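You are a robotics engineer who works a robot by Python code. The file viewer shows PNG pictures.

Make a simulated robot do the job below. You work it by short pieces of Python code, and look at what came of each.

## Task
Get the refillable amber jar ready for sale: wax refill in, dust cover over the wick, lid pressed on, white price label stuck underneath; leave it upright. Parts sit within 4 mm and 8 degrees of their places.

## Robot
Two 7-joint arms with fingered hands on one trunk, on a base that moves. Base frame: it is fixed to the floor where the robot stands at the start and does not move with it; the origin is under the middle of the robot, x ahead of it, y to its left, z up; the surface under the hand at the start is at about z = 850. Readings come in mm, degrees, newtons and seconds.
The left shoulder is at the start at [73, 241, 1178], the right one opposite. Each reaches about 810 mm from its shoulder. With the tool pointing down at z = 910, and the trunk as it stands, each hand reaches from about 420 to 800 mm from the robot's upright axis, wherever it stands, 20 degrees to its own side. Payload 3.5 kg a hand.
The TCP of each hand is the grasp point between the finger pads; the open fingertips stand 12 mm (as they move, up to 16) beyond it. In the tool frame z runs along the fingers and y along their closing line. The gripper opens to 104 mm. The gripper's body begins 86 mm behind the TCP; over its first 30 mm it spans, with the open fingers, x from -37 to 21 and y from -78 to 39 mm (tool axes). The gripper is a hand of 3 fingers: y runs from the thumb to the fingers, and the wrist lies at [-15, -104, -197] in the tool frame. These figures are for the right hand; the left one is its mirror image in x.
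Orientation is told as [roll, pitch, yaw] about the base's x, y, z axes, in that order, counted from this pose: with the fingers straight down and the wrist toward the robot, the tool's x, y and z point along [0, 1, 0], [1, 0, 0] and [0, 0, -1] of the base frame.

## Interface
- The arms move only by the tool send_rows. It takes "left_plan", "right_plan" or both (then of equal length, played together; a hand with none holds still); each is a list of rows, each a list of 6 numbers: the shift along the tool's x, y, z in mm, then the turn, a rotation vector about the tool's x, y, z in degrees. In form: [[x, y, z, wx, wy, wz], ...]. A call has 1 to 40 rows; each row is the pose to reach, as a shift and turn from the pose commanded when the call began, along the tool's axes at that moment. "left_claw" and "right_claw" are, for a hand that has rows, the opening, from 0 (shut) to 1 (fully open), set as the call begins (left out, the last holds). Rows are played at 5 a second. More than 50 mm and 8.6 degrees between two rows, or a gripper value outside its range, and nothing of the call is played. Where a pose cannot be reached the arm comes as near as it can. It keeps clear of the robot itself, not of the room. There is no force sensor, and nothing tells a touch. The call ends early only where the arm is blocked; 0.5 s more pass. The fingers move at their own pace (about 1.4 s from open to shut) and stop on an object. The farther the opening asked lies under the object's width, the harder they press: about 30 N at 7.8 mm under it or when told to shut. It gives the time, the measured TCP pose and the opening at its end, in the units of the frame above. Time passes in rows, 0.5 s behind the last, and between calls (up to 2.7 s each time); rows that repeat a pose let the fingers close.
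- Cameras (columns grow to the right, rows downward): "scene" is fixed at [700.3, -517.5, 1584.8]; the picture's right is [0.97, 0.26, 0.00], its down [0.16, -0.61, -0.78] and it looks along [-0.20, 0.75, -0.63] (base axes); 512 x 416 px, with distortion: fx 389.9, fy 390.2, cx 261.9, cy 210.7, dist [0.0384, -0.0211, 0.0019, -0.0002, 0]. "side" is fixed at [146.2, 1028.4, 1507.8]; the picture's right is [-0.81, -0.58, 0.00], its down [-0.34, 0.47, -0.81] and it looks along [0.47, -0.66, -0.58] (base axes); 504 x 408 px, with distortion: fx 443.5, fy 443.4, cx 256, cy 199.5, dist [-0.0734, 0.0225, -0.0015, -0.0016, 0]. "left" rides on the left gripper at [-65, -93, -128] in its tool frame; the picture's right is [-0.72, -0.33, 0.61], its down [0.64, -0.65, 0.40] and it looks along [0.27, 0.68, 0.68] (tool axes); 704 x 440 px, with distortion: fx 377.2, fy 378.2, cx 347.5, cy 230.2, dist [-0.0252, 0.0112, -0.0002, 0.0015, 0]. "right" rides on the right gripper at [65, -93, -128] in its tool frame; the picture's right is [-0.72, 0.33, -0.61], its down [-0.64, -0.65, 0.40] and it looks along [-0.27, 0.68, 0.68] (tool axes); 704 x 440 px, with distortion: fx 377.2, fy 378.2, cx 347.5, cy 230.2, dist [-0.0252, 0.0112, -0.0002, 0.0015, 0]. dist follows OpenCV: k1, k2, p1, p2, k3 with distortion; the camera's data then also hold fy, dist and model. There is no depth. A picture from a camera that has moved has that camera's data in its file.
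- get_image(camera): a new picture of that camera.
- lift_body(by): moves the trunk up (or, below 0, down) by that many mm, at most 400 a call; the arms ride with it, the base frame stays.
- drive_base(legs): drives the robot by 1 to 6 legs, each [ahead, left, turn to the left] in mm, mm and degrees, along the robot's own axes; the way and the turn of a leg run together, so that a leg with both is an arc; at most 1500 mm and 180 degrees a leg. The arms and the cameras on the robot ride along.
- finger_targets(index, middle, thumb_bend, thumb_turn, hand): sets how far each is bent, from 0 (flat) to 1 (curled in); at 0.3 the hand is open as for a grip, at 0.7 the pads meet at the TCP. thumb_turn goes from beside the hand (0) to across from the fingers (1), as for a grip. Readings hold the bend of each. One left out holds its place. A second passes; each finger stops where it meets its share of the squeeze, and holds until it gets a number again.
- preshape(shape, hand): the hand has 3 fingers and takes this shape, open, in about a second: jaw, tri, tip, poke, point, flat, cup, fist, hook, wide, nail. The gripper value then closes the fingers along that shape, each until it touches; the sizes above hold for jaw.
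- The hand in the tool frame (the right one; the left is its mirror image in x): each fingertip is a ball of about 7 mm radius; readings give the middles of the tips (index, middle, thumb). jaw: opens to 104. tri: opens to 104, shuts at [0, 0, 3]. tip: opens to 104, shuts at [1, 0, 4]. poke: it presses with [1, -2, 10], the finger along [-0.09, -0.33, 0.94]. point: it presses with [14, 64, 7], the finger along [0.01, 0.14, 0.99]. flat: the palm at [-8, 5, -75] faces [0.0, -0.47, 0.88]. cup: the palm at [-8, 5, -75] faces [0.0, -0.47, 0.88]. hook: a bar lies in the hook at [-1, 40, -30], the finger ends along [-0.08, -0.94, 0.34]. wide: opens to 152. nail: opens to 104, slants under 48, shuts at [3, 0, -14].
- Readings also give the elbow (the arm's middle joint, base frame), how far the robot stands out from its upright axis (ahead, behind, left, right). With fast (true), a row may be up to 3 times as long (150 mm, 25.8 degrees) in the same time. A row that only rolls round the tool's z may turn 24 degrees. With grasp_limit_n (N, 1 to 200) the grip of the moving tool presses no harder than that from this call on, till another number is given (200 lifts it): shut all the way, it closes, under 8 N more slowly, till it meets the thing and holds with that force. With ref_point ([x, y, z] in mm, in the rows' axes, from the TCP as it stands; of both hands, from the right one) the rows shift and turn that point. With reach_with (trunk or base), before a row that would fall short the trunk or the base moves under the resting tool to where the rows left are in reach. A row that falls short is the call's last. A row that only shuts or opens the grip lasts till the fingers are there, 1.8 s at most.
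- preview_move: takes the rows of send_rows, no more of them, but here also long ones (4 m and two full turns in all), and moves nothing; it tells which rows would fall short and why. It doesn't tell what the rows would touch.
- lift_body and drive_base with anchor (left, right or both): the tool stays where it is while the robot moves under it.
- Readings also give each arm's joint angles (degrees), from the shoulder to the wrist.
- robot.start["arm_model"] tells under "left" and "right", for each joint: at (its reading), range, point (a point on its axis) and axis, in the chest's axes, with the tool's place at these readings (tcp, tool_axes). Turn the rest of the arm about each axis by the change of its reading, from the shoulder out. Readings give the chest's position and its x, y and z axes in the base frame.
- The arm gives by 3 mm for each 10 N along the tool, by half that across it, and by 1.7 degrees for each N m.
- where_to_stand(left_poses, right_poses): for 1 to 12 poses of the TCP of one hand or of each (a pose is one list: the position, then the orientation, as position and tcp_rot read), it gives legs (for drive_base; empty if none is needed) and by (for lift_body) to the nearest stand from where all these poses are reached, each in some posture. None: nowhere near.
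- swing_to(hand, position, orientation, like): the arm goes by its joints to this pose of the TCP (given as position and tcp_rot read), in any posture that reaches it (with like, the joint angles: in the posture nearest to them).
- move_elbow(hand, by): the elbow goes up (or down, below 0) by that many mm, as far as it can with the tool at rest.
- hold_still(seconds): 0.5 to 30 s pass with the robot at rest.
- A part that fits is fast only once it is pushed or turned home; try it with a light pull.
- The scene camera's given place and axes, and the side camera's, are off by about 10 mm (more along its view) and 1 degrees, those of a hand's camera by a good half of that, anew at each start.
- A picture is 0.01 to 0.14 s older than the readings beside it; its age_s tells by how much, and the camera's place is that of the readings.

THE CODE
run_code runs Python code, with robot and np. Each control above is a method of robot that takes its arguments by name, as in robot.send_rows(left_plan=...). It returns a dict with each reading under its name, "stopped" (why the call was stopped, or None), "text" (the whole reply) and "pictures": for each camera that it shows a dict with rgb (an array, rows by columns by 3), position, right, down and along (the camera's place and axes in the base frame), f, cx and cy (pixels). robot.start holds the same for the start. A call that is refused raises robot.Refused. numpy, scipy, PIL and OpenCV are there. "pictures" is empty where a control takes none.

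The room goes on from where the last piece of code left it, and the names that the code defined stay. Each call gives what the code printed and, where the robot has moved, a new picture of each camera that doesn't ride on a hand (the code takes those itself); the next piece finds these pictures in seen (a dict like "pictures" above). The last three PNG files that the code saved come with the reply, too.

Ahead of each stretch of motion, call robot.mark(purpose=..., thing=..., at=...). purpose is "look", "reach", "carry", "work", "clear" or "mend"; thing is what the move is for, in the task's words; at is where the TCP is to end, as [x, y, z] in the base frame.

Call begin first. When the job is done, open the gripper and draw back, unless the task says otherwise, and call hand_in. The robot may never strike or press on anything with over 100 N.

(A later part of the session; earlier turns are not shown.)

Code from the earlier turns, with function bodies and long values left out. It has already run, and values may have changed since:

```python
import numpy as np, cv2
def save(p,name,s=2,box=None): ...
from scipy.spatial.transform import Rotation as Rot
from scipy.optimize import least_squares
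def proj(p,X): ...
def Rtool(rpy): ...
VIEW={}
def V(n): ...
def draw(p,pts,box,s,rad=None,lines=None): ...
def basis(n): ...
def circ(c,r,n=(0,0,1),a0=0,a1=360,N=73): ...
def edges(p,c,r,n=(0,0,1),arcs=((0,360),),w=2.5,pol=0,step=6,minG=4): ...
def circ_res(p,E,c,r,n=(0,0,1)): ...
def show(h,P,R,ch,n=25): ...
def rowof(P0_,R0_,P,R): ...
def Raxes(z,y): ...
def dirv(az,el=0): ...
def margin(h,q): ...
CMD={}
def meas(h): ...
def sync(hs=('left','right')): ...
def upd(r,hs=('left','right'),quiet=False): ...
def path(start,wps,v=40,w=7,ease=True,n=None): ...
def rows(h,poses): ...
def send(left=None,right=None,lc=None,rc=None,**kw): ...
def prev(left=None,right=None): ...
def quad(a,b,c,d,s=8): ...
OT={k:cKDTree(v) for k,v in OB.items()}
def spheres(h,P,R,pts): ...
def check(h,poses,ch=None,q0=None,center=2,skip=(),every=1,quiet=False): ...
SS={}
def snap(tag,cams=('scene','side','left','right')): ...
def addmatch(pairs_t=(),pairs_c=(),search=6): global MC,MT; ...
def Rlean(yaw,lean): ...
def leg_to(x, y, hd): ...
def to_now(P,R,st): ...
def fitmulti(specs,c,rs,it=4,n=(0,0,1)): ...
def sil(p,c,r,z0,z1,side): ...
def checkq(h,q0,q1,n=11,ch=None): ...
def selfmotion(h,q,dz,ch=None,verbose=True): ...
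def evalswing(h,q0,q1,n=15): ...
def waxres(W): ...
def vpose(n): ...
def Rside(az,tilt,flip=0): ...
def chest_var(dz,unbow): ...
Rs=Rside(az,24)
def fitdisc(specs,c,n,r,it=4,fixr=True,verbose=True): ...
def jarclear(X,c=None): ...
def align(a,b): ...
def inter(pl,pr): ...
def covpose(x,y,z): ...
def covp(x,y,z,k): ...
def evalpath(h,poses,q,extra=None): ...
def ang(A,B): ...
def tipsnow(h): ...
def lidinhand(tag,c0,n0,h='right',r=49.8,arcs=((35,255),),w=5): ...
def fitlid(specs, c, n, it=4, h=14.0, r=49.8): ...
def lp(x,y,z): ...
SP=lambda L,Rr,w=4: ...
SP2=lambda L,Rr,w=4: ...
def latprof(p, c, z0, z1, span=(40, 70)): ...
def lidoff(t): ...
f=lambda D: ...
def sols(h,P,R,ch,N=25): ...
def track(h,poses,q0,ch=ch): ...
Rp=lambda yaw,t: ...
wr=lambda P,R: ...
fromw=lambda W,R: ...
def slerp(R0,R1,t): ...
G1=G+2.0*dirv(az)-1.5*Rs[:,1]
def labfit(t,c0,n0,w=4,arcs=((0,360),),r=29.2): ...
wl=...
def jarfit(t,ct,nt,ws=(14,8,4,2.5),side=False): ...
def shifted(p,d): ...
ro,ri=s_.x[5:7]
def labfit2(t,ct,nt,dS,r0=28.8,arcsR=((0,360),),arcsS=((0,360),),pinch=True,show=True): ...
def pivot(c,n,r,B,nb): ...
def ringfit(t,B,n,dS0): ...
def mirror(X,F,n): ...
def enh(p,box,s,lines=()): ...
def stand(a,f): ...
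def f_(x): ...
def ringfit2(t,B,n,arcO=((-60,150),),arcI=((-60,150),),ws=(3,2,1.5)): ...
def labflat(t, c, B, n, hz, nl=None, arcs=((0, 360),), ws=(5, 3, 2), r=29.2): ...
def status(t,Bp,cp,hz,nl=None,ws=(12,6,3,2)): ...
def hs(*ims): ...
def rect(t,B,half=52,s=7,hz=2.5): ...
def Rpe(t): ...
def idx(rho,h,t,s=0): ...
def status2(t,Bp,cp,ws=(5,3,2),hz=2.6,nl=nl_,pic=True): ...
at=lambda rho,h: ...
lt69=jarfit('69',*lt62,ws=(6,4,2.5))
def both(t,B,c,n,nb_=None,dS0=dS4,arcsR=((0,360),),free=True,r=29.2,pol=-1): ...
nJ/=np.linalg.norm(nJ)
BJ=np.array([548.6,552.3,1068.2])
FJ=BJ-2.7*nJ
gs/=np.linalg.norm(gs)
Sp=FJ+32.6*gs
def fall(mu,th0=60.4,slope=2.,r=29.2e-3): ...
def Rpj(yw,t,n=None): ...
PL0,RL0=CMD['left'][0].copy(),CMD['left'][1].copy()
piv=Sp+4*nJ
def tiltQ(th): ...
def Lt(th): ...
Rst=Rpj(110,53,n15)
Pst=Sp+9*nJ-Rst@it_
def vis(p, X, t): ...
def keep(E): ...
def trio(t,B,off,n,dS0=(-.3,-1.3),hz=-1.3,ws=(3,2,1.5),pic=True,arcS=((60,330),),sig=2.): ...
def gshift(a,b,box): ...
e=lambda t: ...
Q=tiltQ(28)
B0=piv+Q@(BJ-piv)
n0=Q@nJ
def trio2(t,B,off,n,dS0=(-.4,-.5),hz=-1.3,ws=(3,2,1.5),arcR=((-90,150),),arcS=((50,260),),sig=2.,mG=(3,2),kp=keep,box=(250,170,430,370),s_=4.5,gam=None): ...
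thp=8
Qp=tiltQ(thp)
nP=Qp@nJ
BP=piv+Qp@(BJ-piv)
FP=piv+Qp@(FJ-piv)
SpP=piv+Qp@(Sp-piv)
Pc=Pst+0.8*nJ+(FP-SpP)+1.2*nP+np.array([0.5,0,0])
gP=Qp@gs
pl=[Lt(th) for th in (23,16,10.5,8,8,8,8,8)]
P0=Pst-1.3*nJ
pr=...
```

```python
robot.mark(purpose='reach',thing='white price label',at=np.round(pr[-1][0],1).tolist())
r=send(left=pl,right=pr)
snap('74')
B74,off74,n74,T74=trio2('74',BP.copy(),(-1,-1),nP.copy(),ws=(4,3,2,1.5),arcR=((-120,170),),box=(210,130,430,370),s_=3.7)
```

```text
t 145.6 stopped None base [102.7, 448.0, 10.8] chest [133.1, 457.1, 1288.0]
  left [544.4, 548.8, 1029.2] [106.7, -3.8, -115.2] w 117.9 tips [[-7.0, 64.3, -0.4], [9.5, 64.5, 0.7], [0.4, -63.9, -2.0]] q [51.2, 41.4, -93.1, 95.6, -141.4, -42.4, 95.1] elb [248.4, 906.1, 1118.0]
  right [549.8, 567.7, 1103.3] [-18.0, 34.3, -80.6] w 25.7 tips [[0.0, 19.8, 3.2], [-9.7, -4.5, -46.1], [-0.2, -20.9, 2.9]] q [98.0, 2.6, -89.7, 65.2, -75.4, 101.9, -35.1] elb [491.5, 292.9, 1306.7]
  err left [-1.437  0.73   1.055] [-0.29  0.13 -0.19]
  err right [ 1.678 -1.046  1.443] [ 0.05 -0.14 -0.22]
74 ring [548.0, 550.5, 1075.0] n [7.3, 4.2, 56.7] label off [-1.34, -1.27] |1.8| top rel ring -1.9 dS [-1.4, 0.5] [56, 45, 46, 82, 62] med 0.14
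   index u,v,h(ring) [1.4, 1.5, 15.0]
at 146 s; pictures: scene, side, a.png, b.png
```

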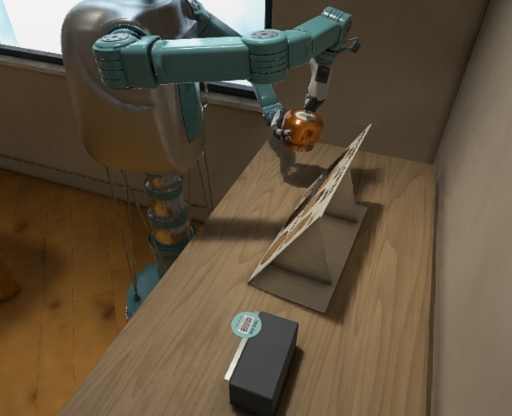

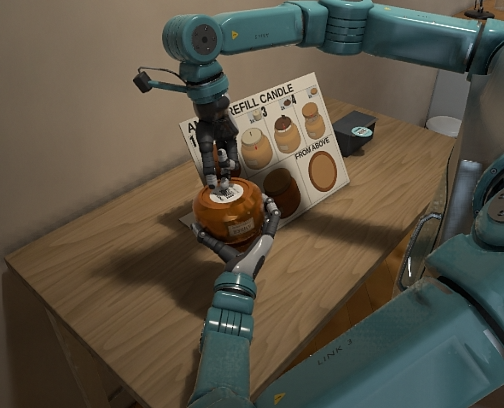

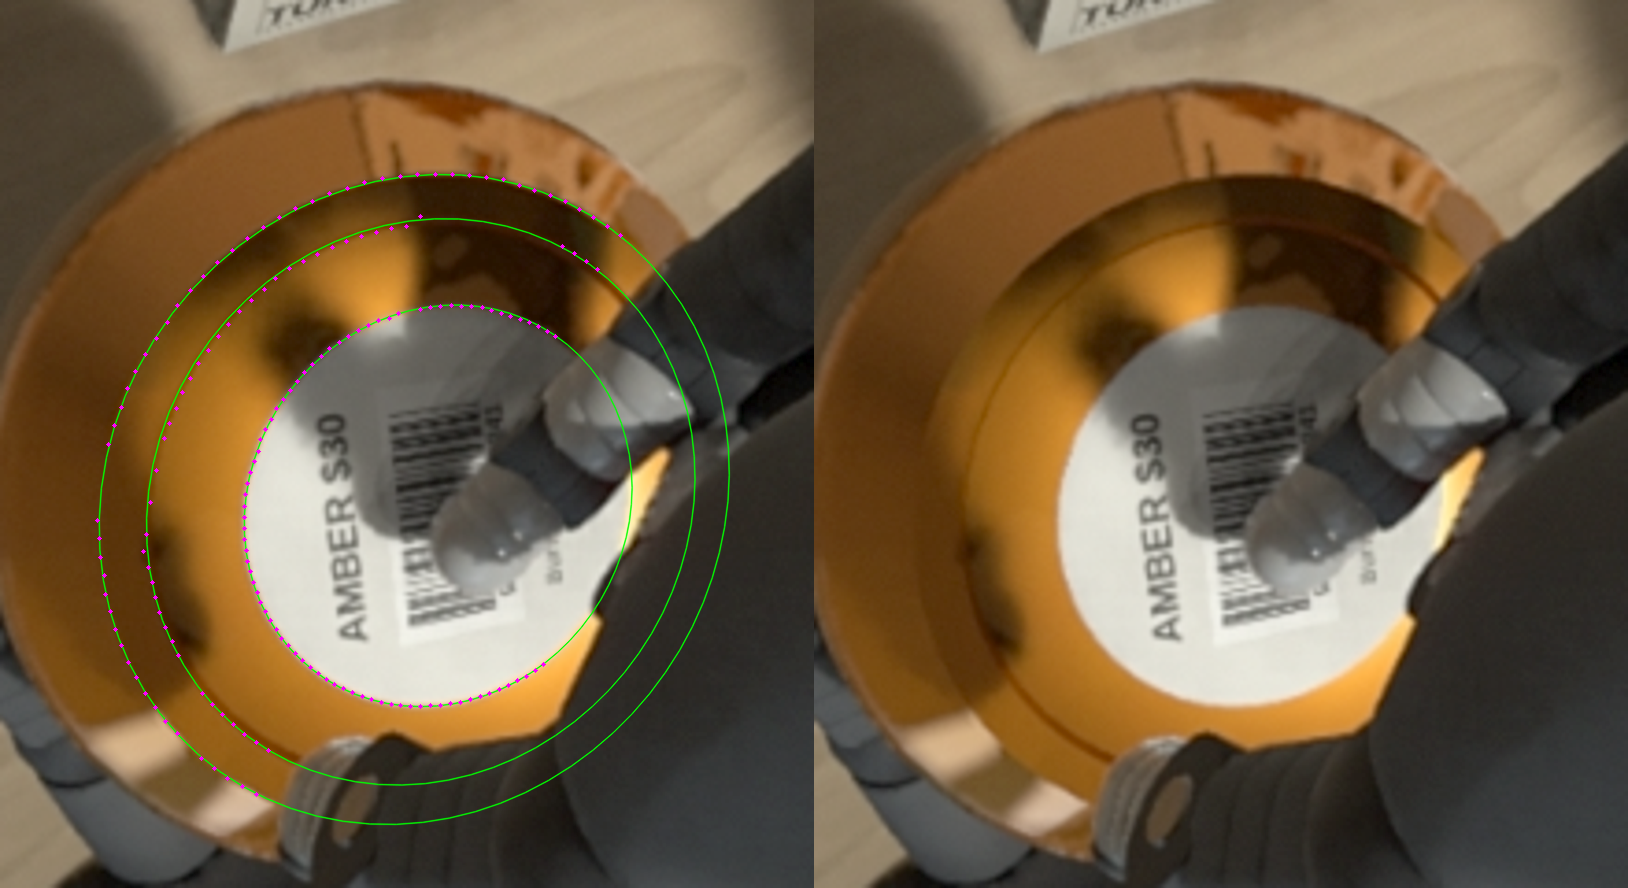

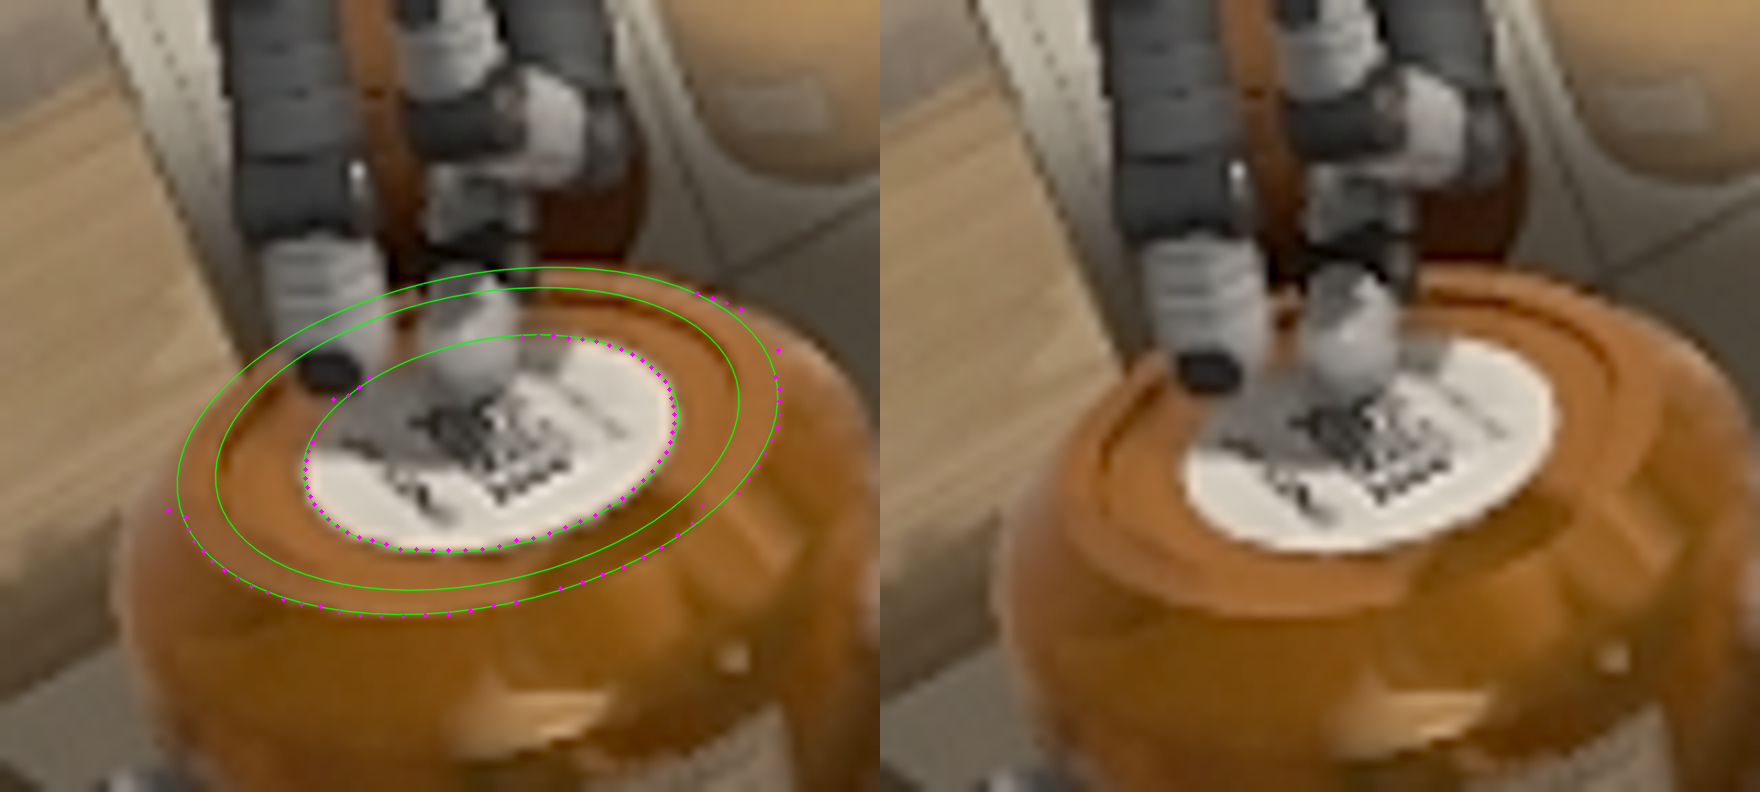

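```python
u_,v_=basis(nP)
Pc2=Pc-2.2*u_-1.5*v_
robot.mark(purpose='work',thing='white price label',at=np.round(Pc2-10*nP,1).tolist())
r=send(right=[(Pc2+h*nP,Rst) for h in (1.5,-2,-5.5,-8.5,-10)])
snap('75')
B75,off75,n75,T75=trio2('75',B74-1.5*nP,off74,n74.copy(),ws=(5,3,2,1.5),arcR=((-120,170),),box=(210,130,430,370),s_=3.7)
print('side jar shift px',gshift(VIEW['side74'][1]['rgb'],VIEW['side75'][1]['rgb'],(190,215,270,262)),'wrist',gshift(VIEW['side74'][1]['rgb'],VIEW['side75'][1]['rgb'],(205,265,265,340)))
print(SS['74']['left_position'],SS['75']['left_position'],SS['74']['left_tcp_rot'],SS['75']['left_tcp_rot'])
lt74=jarfit('74',*lt69);lt75=jarfit('75',*lt69)
```

```text
t 147.1 stopped None base [102.7, 448.0, 10.8] chest [133.1, 457.2, 1288.0]
  right [545.4, 564.3, 1087.7] [-18.1, 34.3, -80.7] w 23.7 tips [[1.0, 16.0, 2.3], [-9.7, -4.5, -46.1], [-0.2, -20.9, 2.9]] q [96.7, 3.8, -90.3, 67.7, -76.1, 100.5, -34.1] elb [492.5, 286.7, 1304.2]
  err right [ 1.475 -2.017  1.321] [ 0.03 -0.06 -0.27]
75 ring [546.6, 551.5, 1070.8] n [10.1, 5.9, 56.1] label off [1.66, -0.54] |1.7| top rel ring -2.9 dS [-1.4, -0.1] [19, 32, 46, 69, 60] med 0.19
   index u,v,h(ring) [-0.1, 0.6, 5.9]
side jar shift px ([-0.03999999910593033, 1.690000057220459], 0.988) wrist ([0.3100000023841858, 1.600000023841858], 0.983)
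[544.4, 548.8, 1029.2] [543.8, 549.2, 1027.3] [106.7, -3.8, -115.2] [106.7, -3.8, -115.1]
top [535.64, 547.08, 980.7] tilt [-8.03, -3.92] bottom [537.6, 548.04, 994.53] [86] med 0.31
  lid in tool [-44.62, 2.06, -20.9] [-0.924, 0.056, -0.379]
top [533.69, 547.28, 976.11] tilt [-9.39, -4.55] bottom [535.99, 548.39, 989.87] [81] med 0.30
  lid in tool [-46.91, 2.62, -22.78] [-0.916, 0.076, -0.394]
at 147 s; pictures: scene, side, a.png, b.png
```

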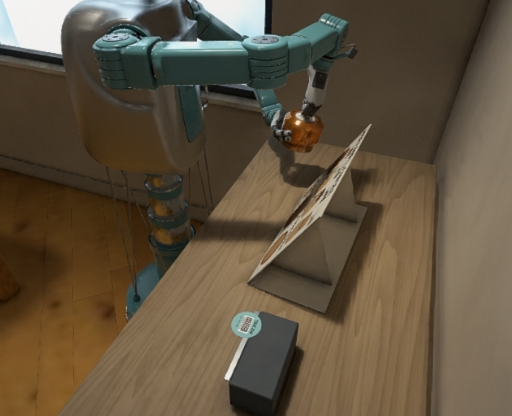

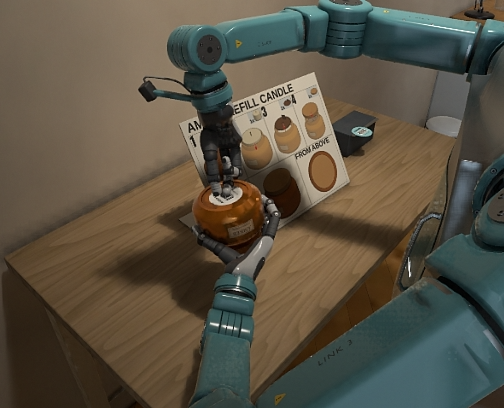

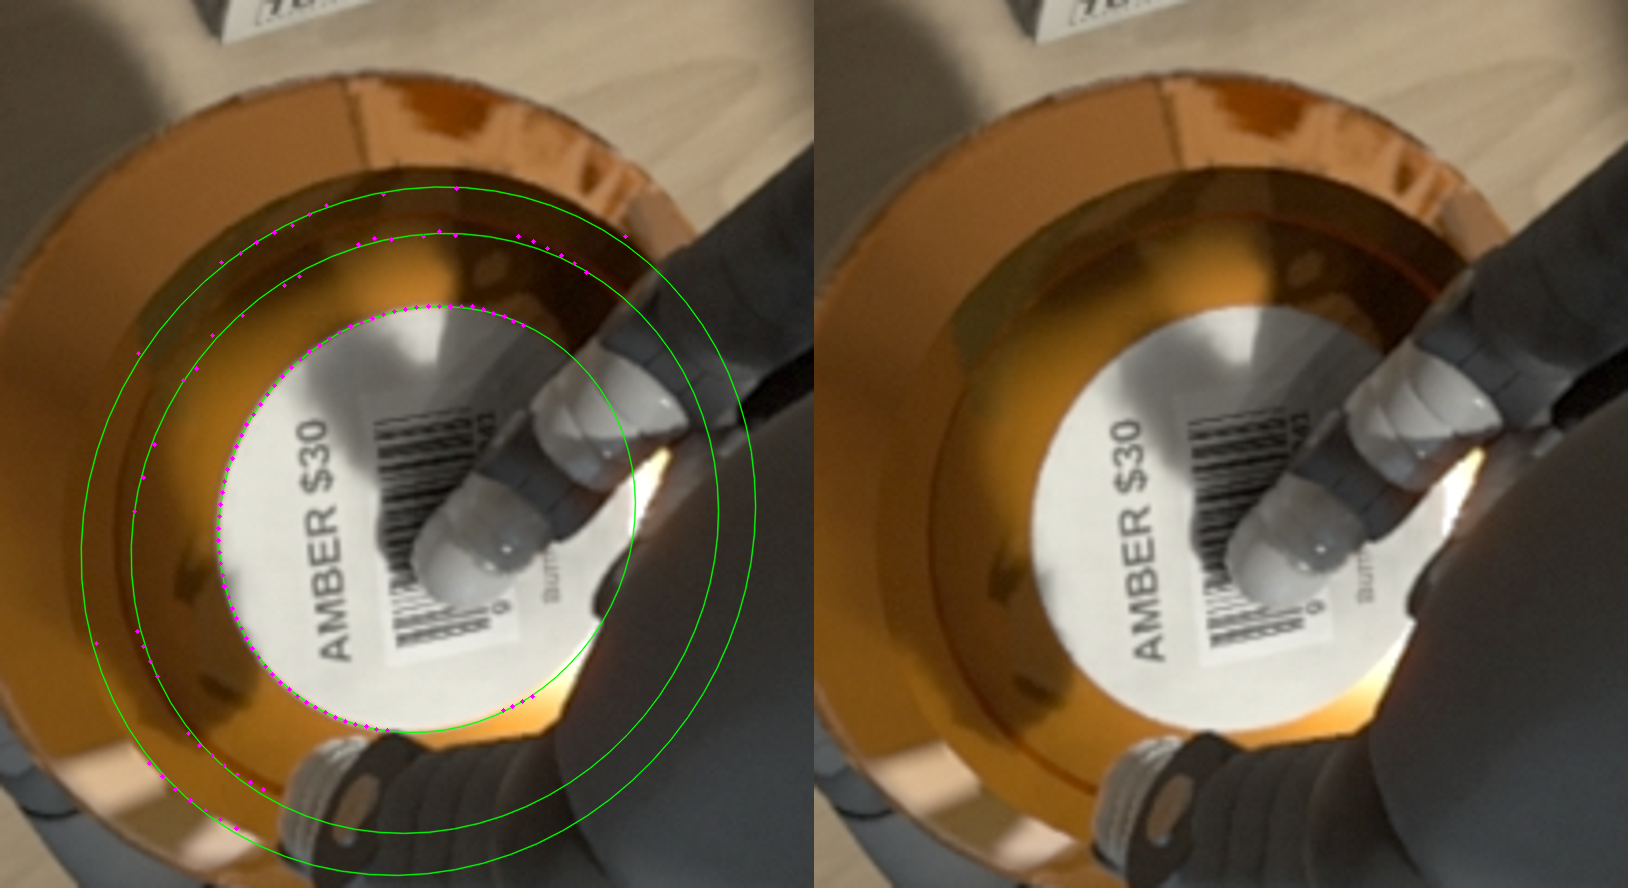

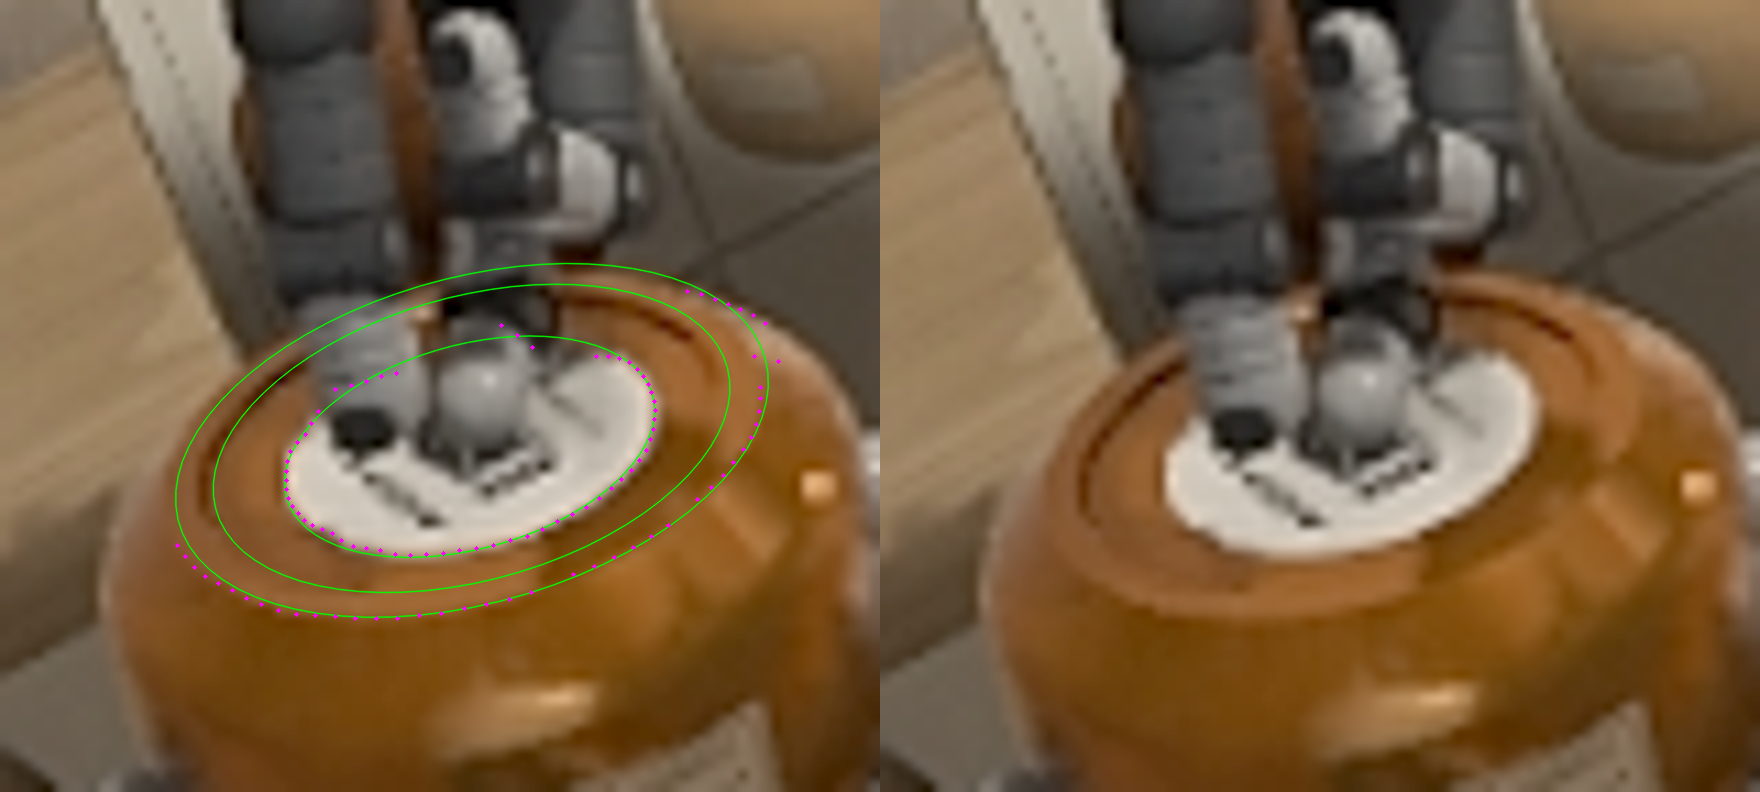

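```python
u_,v_=basis(n75)
c75=B75+off75[0]*u_+off75[1]*v_-2.9*n75
for o in ((-1,-1),(0,0)):
    Bg=c75-o[0]*u_-o[1]*v_+1.6*n75
    B75b,off75b,n75b,T75=trio2('75',Bg,o,(n74+n75)/np.linalg.norm(n74+n75),ws=(4,3,2,1.5),arcR=((-120,170),),box=(210,130,430,370),s_=3.7,dS0=(-1.2,0.2))
```

```text
75 ring [550.0, 552.2, 1070.4] n [9.0, 5.0, 56.4] label off [-1.4, -1.31] |1.9| top rel ring -1.9 dS [-0.7, 0.4] [58, 41, 46, 69, 58] med 0.12
   index u,v,h(ring) [-3.4, -0.1, 5.8]
75 ring [550.0, 552.2, 1070.4] n [9.0, 5.0, 56.4] label off [-1.4, -1.31] |1.9| top rel ring -1.9 dS [-0.7, 0.4] [58, 41, 46, 69, 58] med 0.12
   index u,v,h(ring) [-3.4, -0.1, 5.8]
at 147 s; pictures: a.png, b.png
```

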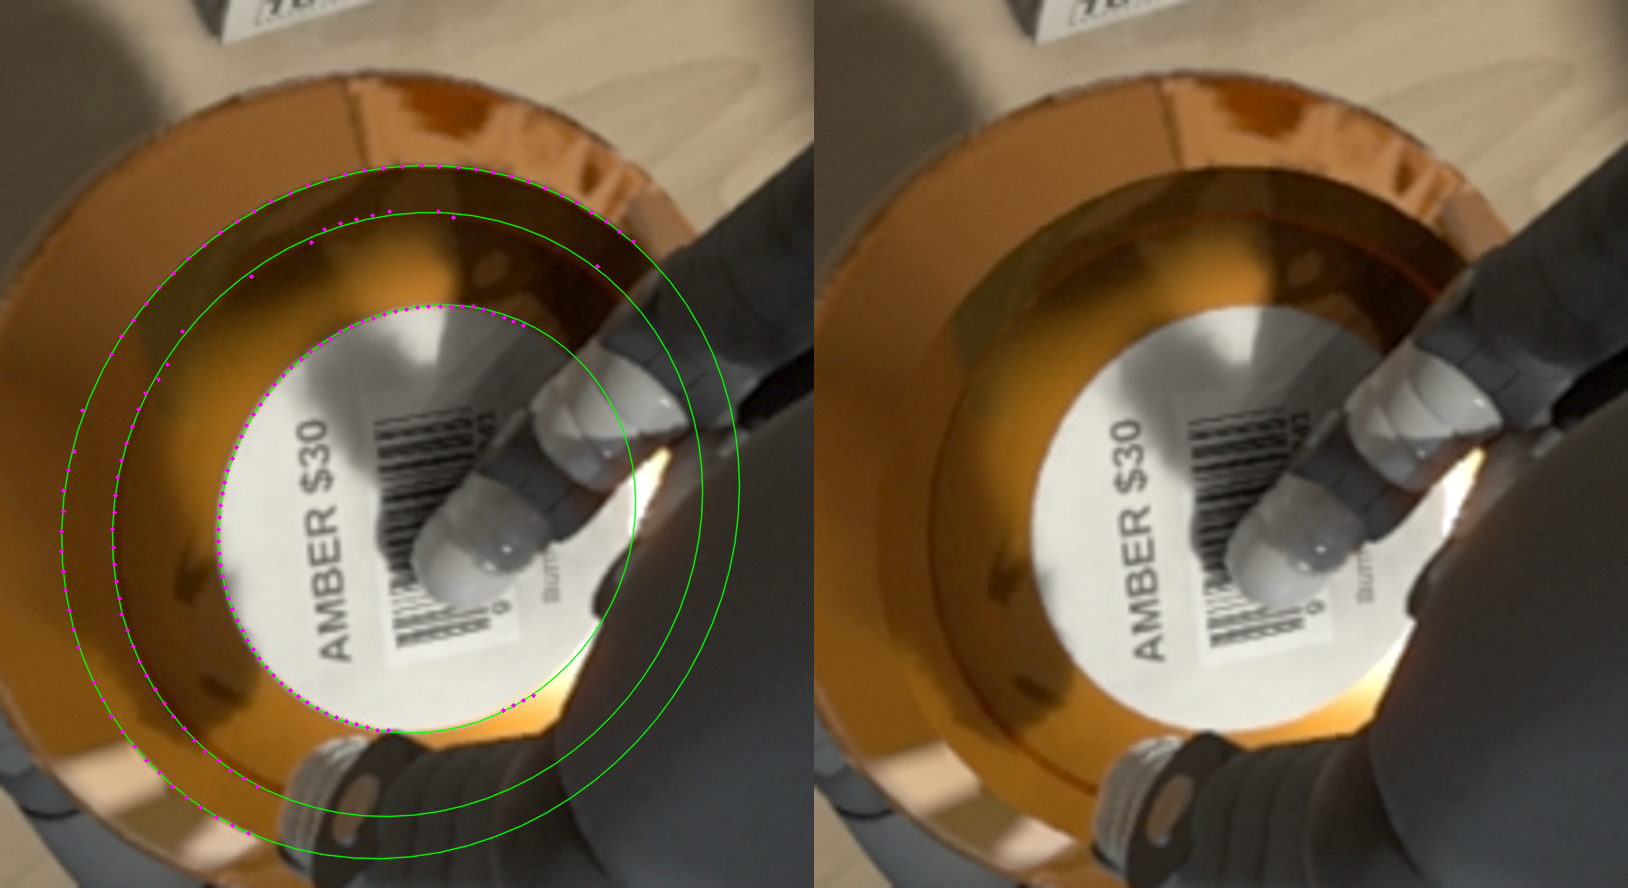

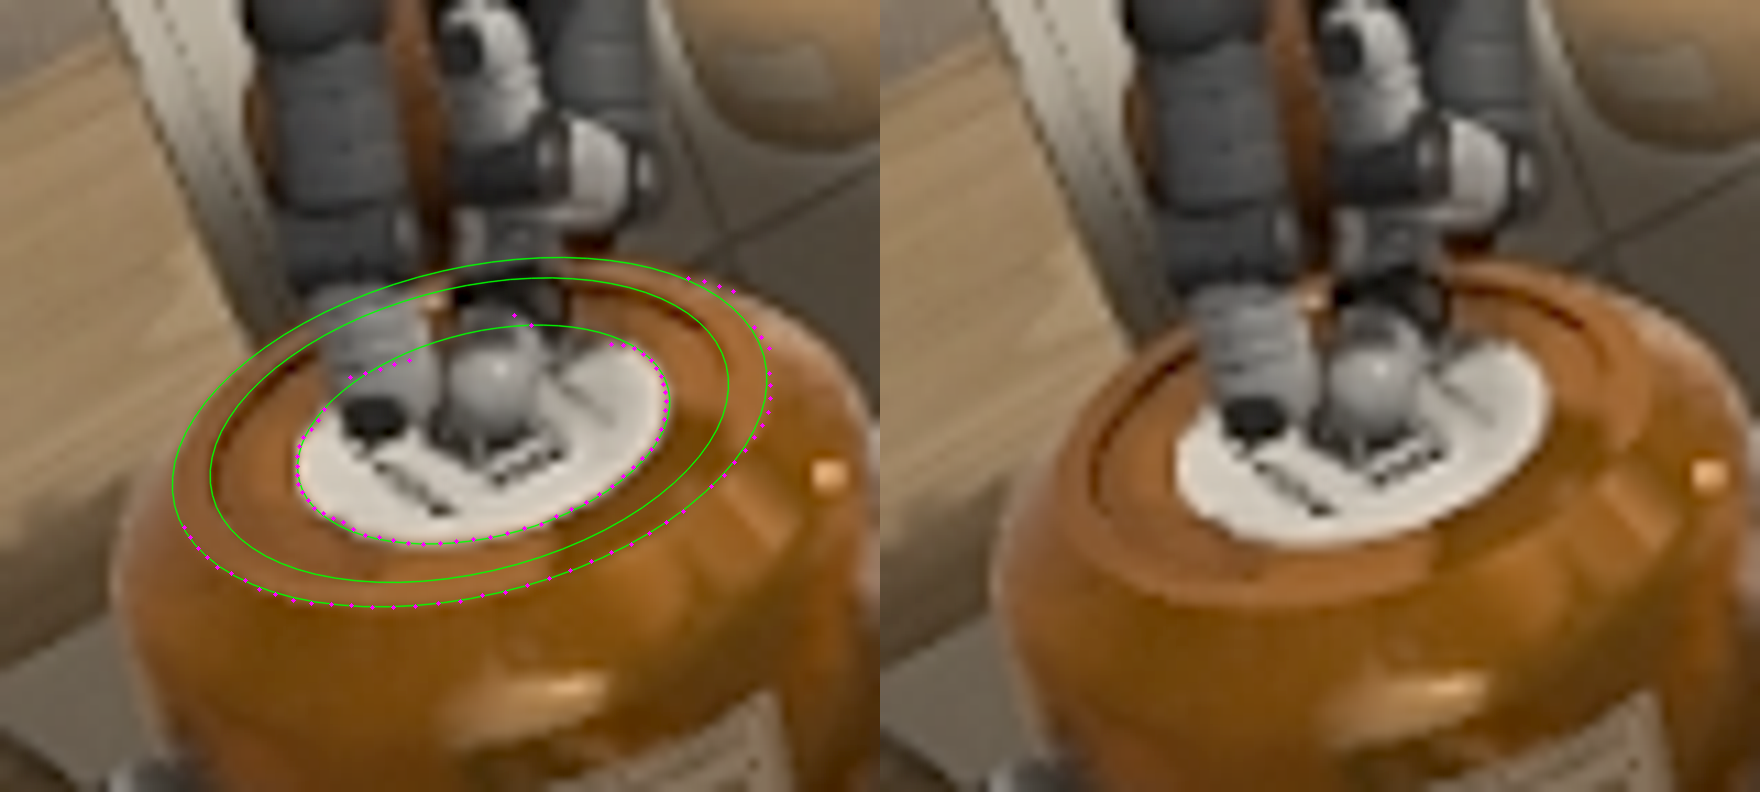

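```python
for w_ in wl: print(np.round(w_[0],1),np.round(Rot.from_matrix(w_[1]).as_rotvec(degrees=True),1))
print(list(OT.keys()))
Pr0=CMD['right'][0]
Rpark=Rpj(75,52,np.array([0,0,1.]))
wr=[(Pr0+16*nP,Rst),(Pr0+45*nP+np.array([-6,-12,0]),Rst),(np.array([525,490,1165.]),slerp(Rst,Rpark,.35)),(np.array([490,380,1165.]),Rpark)]
pr=path(CMD['right'],wr,v=36,w=7)
print(len(pr));
for P_,R_ in pr: print(np.round(P_,1))
check('right',pr,skip=('jar','lid','label','wax','cover'))
```

```text
[548. 650. 990.] [ 47.5 101.    2.4]
[ 548.  600. 1050.] [69.2 71.4 55.4]
[ 550.  565. 1056.] [81.6 32.4 98.5]
[ 552.  548. 1024.] [ 86.  -19.1 132.5]
['card', 'disp', 'table', 'wall', 'lwall', 'jar']
9
[ 545.9  567.2 1104.3]
[ 543.   554.5 1134.1]
[ 536.1  528.8 1153.4]
[ 528.1  500.7 1163.8]
[ 519.3  470.9 1165. ]
[ 510.3  441.7 1165. ]
[ 501.3  413.6 1165. ]
[ 493.2  389.2 1165. ]
[ 490.  380. 1165.]
0 [ 546.  567. 1104.] e0 [ 99   3 -91  66 -74 101 -35] m14 elb [ 492.  294. 1312.] (130, 'fing', 'card')
1 [ 543.  554. 1134.] e0 [103   6 -90  69 -71 103 -34] m12 elb [ 492.  280. 1331.] (143, 'fing', 'card')
2 [ 536.  529. 1153.] e0 [106  12 -90  79 -68 101 -26] m14 elb [ 494.  245. 1347.] (157, 'fing', 'card')
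3 [ 528.  501. 1164.] e0 [108  19 -91  90 -67  99 -17] m16 elb [ 491.  206. 1359.] (169, 'fing', 'card')
4 [ 519.  471. 1165.] e0 [110  27 -92 101 -67  95  -9] m20 elb [ 485.  168. 1365.] (177, 'fing', 'card')
5 [ 510.  442. 1165.] e0 [112  33 -92 110 -68  93  -1] m22 elb [ 475.  133. 1369.] (184, 'fing', 'card')
6 [ 501.  414. 1165.] e0 [114  39 -93 118 -69  91   7] m24 elb [ 462.  102. 1371.] (191, 'fing', 'card')
7 [ 493.  389. 1165.] e0 [116  45 -93 125 -70  90  13] m19 elb [ 448.   77. 1371.] (198, 'fing', 'card')
8 [ 490.  380. 1165.] e0 [116  47 -93 127 -71  90  16] m17 elb [ 443.   68. 1370.] (201, 'fing', 'card')
at 147 s; pictures: none, as the robot has not moved
```

```python
Rmid=slerp(Rst,Rpark,.5)
pr=[(Pr0+9*nP,Rst),(Pr0+26*nP+np.array([-1,-2,0]),Rst)]
pr+=path(pr[-1],[(Pr0+58*nP+np.array([-10,-22,0]),slerp(Rst,Rpark,.06)),(np.array([530,495,1165.]),slerp(Rst,Rpark,.3)),(np.array([520,450,1165.]),Rmid)],n=8,ease=False)
pl=[CMD['left']]*2+path(CMD['left'],[wl[2]],n=8)
for a,b in zip(pl,pr):
    tp=b[0]+b[1]@np.array([[0,21,4],[0,-21,3],[-10,-4,-46.]]).T.T[0]
    th_=b[0]+b[1]@np.array([0,-21,3.])
    print(np.round(a[0]),np.round(b[0]),'idx-jar %.0f thumb-jar %.0f'%(np.linalg.norm(tp-a[0]),np.linalg.norm(th_-a[0])))
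inter(pl,pr)
check('left',pl,skip=('jar',),every=3)
prev(pl,pr)
```

```text
[ 546.  548. 1028.] [ 545.  567. 1095.] idx-jar 52 thumb-jar 85
[ 546.  548. 1028.] [ 546.  566. 1112.] idx-jar 69 thumb-jar 100
[ 546.  549. 1030.] [ 544.  559. 1128.] idx-jar 83 thumb-jar 111
[ 547.  552. 1035.] [ 542.  549. 1143.] idx-jar 95 thumb-jar 119
[ 547.  554. 1039.] [ 538.  535. 1153.] idx-jar 105 thumb-jar 124
[ 548.  557. 1043.] [ 535.  519. 1160.] idx-jar 116 thumb-jar 129
[ 549.  559. 1047.] [ 532.  502. 1164.] idx-jar 127 thumb-jar 134
[ 549.  562. 1051.] [ 528.  485. 1165.] idx-jar 137 thumb-jar 139
[ 550.  564. 1055.] [ 524.  467. 1165.] idx-jar 149 thumb-jar 146
[ 550.  565. 1056.] [ 520.  450. 1165.] idx-jar 163 thumb-jar 156
[(44, 'fing', 'fing'), (58, 'fing', 'fing'), (66, 'fing', 'fing'), (71, 'fing', 'fing'), (74, 'fing', 'fing'), (80, 'fing', 'fing'), (87, 'fing', 'fing'), (96, 'fing', 'fing'), (100, 'fing', 'fing'), (107, 'fing', 'fing')]
0 [ 546.  548. 1028.] e0 [  52   41  -94   95 -140  -43   94] m24 elb [ 253.  904. 1119.] (48, 'cam', 'table')
3 [ 547.  552. 1035.] e0 [  51   39  -96   92 -135  -51   96] m29 elb [ 256.  895. 1112.] (37, 'cam', 'table')
6 [ 549.  559. 1047.] e0 [  46   35  -93   89 -128  -64  104] m36 elb [ 253.  876. 1090.] (31, 'cam', 'table')
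9 [ 550.  565. 1056.] e0 [  42   32  -90   89 -122  -70  110] m42 elb [ 247.  861. 1073.] (32, 'fore', 'table')
every row is in reach
left fingertips at the last pose, as now bent (base frame): [[529.0, 523.0, 1102.0], [530.0, 537.0, 1113.0], [567.0, 599.0, 1006.0]]
right fingertips at the last pose, as now bent (base frame): [[520.0, 438.0, 1153.0], [517.0, 425.0, 1206.0], [520.0, 468.0, 1175.0]]
at 147 s; pictures: scene, side
```

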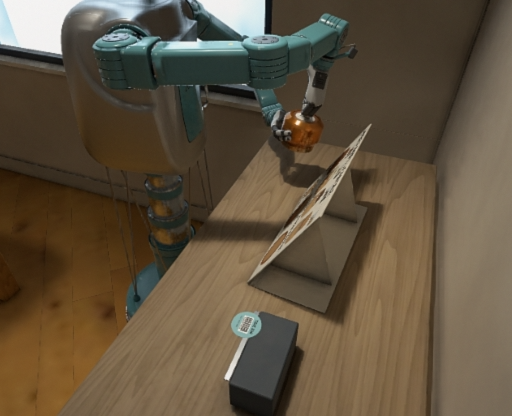

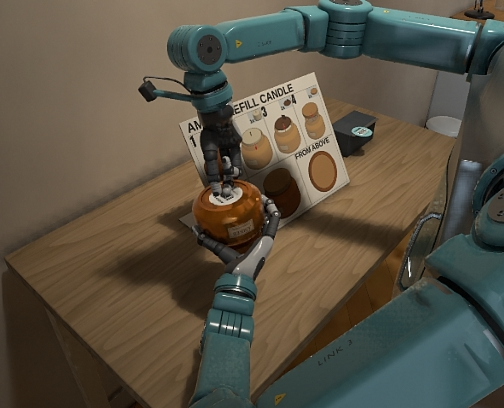

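```python
robot.mark(purpose='carry',thing='amber jar',at=np.round(pl[-1][0],1).tolist())
r=send(left=pl,right=pr)
snap('76')
lt76=jarfit('76',*lt74)
P_,R_=meas('left');n76=-(R_@lt76[1]);B76=P_+R_@lt76[0]+93.3*n76
print(B76,n76*57.3,np.degrees(np.arccos(n76[2])))
p2=V('side76');m=proj(p2,B76)[0];bx=(int(m[0]-45),int(m[1]-45),int(m[0]+45),int(m[1]+45))
save(hs(draw(p2,None,bx,9,lines=[circ(B76,ro,n76),circ(B76-1.8*n76,29.2,n76)]),draw(p2,None,bx,9)),'b.png',1)
save(V('right76'),'a.png',1.5)
```

```text
t 149.6 stopped None base [102.7, 448.0, 10.8] chest [133.2, 457.2, 1289.2]
  left [548.0, 565.5, 1058.4] [114.4, -50.0, -118.4] w 116.7 tips [[-7.1, 62.9, -0.6], [10.4, 62.4, 1.3], [0.1, -65.9, -1.8]] q [38.8, 31.9, -85.5, 88.9, -125.9, -67.7, 111.6] elb [234.7, 858.9, 1065.9]
  right [518.3, 449.2, 1164.2] [-9.0, 35.4, -93.1] w 26.8 tips [[0.0, 21.3, 3.7], [-9.7, -4.5, -46.1], [-0.2, -20.9, 2.9]] q [108.7, 30.9, -89.7, 104.7, -68.6, 96.4, -6.4] elb [481.8, 145.6, 1359.8]
  err left [-2.   0.5  2.4] [-0.12 -0.23 -0.09]
  err right [-1.7 -0.8 -0.8] [ 0.06  0.04 -0.29]
top [529.38, 532.68, 1025.94] tilt [-19.2, -41.96] bottom [534.07, 542.93, 1034.24] [86] med 0.21
  lid in tool [-45.0, -0.61, -21.26] [-0.93, 0.062, -0.363]
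[ 560.646  600.998 1081.261] [19.202 41.957 33.973] 53.63658559051666
at 150 s; pictures: scene, side, b.png, a.png
```

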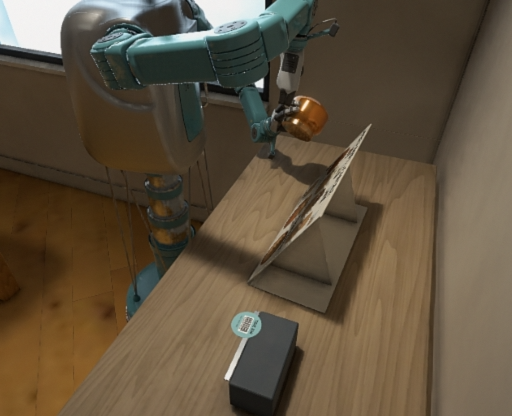

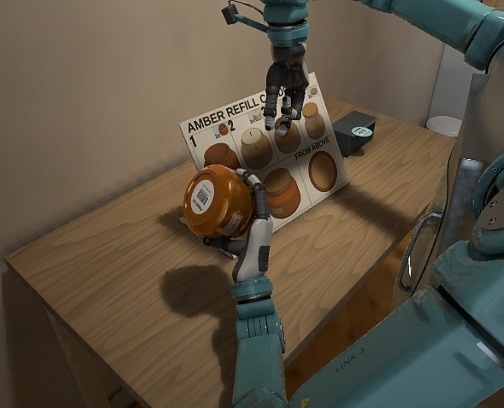

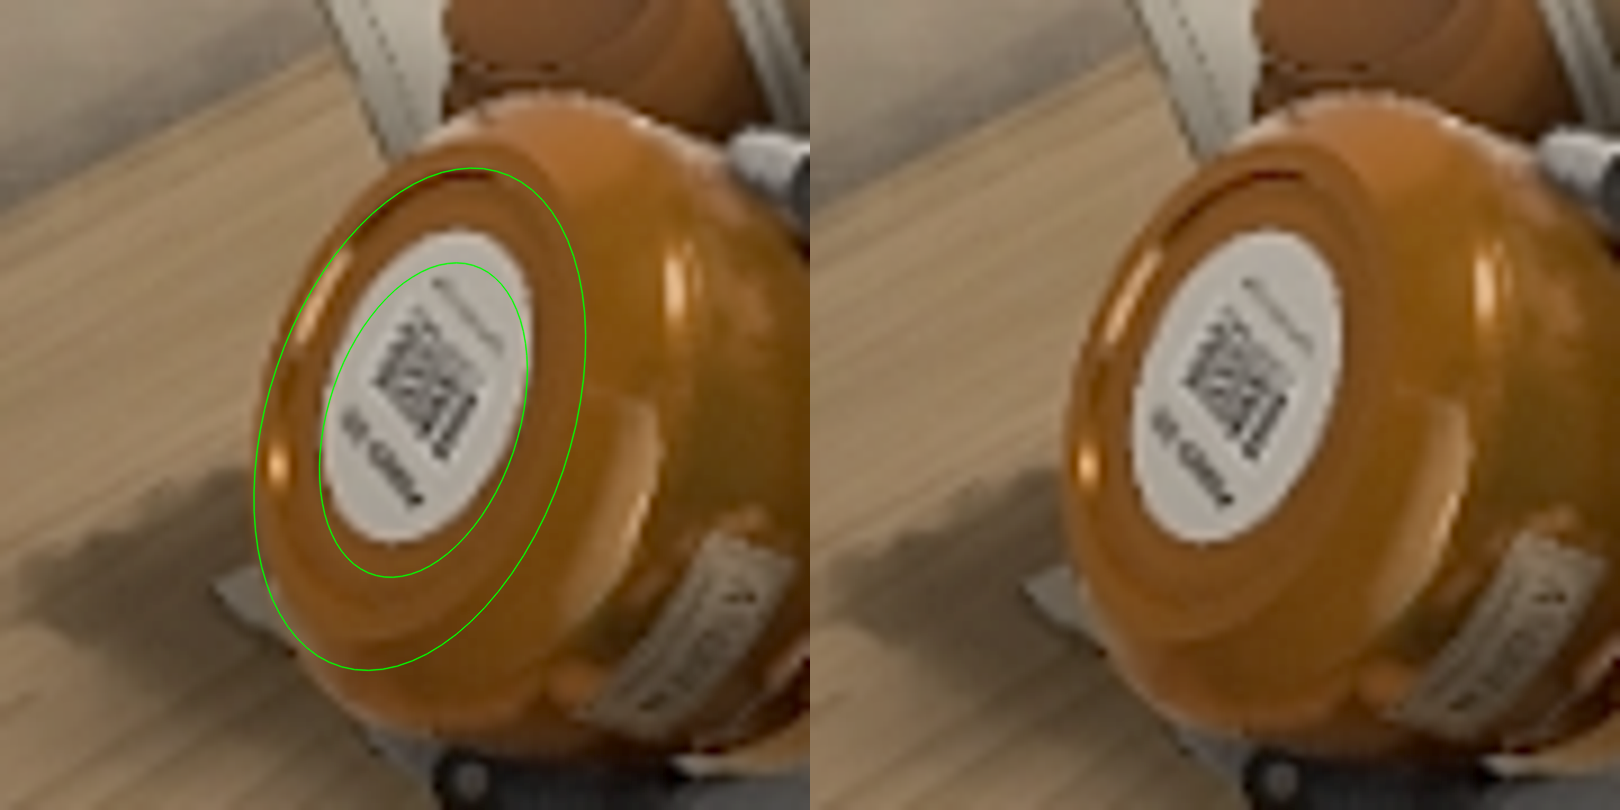

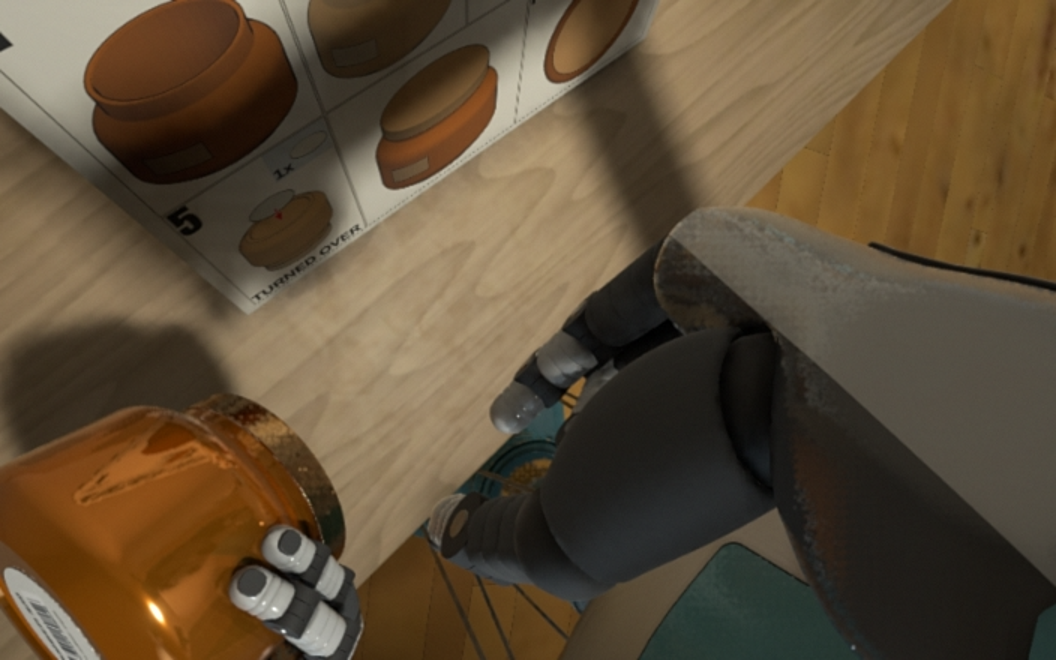

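```python
print(np.round(Rs,3),np.round(Rside(-35,24),3))
axt=np.array([-0.926,0.05,-0.373]);axt/=np.linalg.norm(axt)
print('axis in base at Rs',Rs@axt*57.3)
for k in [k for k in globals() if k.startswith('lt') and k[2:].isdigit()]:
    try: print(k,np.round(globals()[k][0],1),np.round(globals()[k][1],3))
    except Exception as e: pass
Hov=G1+np.array([0,0,28.])
pl=path(CMD['left'],[wl[1],wl[0],(Hov,Rs)],v=30,w=7.6)
pr=path(CMD['right'],[(np.array([505,350,1150.]),Rpj(68,52,np.array([0,0,1.])))],n=8)
print(len(pl))
check('left',pl,skip=('jar',),every=2)
check('right',pr,skip=('jar',),every=3)
for P_,R_ in pl[-6:]:
    n_=R_@axt;Bc=P_+R_@np.array([-46,2,-21.3])-93.3*n_;print(np.round(Bc),'low %.0f'%(Bc[2]-62*np.hypot(n_[0],n_[1])))
prev(pl,pr+[pr[-1]]*(len(pl)-len(pr)))
```

```text
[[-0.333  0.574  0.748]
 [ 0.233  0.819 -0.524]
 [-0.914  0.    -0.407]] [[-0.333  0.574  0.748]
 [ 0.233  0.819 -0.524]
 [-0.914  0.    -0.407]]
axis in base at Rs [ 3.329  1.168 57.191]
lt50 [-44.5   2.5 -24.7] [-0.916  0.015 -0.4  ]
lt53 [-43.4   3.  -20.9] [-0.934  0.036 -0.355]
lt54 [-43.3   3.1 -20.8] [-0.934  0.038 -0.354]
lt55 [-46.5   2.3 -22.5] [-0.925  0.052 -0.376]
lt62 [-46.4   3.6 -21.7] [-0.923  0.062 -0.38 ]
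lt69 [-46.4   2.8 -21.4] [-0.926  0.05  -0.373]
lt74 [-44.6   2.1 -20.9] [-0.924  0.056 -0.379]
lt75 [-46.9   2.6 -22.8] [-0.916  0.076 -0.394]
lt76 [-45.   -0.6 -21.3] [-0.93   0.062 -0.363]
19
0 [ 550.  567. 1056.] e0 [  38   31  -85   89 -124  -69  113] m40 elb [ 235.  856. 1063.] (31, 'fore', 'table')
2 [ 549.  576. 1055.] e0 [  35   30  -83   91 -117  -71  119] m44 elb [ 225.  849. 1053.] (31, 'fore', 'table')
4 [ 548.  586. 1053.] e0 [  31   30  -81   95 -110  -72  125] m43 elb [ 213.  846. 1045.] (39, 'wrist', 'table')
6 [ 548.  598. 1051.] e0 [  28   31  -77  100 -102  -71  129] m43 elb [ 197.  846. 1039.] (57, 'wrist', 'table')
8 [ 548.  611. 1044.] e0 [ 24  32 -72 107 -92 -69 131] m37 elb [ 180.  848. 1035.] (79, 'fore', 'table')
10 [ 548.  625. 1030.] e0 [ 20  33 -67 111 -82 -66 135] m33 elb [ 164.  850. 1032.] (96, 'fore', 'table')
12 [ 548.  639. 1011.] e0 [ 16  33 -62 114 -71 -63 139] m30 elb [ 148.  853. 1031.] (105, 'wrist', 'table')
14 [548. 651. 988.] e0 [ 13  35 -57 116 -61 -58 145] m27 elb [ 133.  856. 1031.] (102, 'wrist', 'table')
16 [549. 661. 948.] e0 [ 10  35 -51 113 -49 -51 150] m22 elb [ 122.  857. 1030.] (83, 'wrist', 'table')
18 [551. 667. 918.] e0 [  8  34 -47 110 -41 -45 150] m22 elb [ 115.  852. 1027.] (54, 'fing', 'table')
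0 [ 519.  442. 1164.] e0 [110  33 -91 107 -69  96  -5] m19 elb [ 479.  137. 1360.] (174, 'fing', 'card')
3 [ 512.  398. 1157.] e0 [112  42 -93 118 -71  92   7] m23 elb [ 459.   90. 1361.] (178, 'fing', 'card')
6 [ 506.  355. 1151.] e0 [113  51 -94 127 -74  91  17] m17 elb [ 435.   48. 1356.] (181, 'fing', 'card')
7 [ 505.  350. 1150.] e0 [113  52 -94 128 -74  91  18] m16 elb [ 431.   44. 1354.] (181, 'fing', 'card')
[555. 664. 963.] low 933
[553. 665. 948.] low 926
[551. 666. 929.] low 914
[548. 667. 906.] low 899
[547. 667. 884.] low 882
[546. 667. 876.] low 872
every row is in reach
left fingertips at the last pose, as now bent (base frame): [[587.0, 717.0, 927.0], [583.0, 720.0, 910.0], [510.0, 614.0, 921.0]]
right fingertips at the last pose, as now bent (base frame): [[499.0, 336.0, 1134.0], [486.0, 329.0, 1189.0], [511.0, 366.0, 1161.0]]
at 150 s; pictures: scene, side
```

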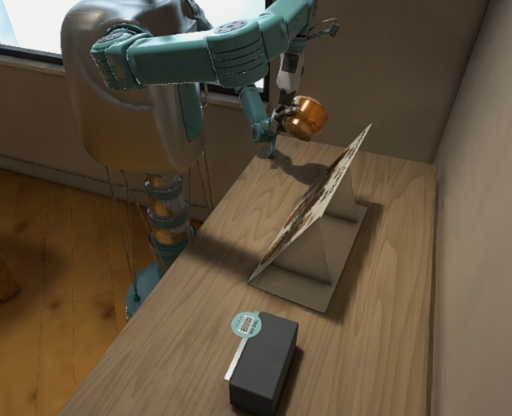

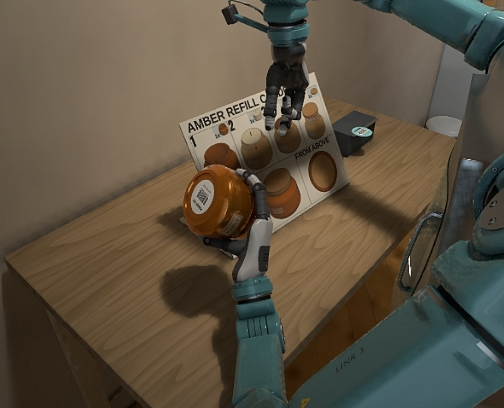

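```python
robot.mark(purpose='carry',thing='amber jar',at=np.round(pl[-1][0],1).tolist())
r=send(left=pl,right=pr,rc=1.0)
snap('77')
lt77=jarfit('77',*lt76)
P_,R_=meas('left');n77=R_@lt77[1];B77=P_+R_@lt77[0]-93.3*n77
print('bottom',B77,'axis',n77*57.3)
save(V('left77'),'a.png',1.5)
p2=V('side77');m=proj(p2,B77+45*n77)[0];bx=(int(m[0]-70),int(m[1]-60),int(m[0]+70),int(m[1]+70))
save(draw(p2,None,bx,7,lines=[circ(B77,ro,n77),circ(B77+93.3*n77,50,n77)]),'b.png',1)
```

```text
t 154.5 stopped None base [102.7, 448.0, 10.8] chest [133.2, 456.9, 1286.8]
  left [551.4, 666.8, 919.0] [-66.1, -0.1, 54.8] w 116.8 tips [[-6.0, 63.8, -0.7], [12.0, 64.4, 0.7], [0.0, -63.0, -1.4]] q [15.1, 38.8, -57.1, 110.6, -41.3, -50.6, 158.2] elb [136.5, 875.6, 1043.6]
  right [503.5, 348.6, 1148.9] [-0.1, 38.1, -112.5] w 98.8 tips [[0.1, 58.6, 2.8], [-9.7, -4.5, -46.1], [-0.2, -59.8, 0.7]] q [113.3, 52.7, -93.4, 128.6, -73.8, 91.0, 19.0] elb [434.2, 42.3, 1351.9]
  err left [0.709 0.161 1.   ] [ 0.02 -0.14 -0.2 ]
  err right [-1.5 -1.4 -1.1] [ 0.12  0.04 -0.44]
top [553.56, 668.23, 964.41] tilt [6.01, 0.5] bottom [552.1, 668.11, 950.49] [84] med 0.16
  lid in tool [-41.89, 2.5, -17.54] [-0.942, 0.069, -0.329]
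bottom [543.783 667.418 871.628] axis [ 6.007  0.502 56.982]
at 155 s; pictures: scene, side, a.png, b.png
```

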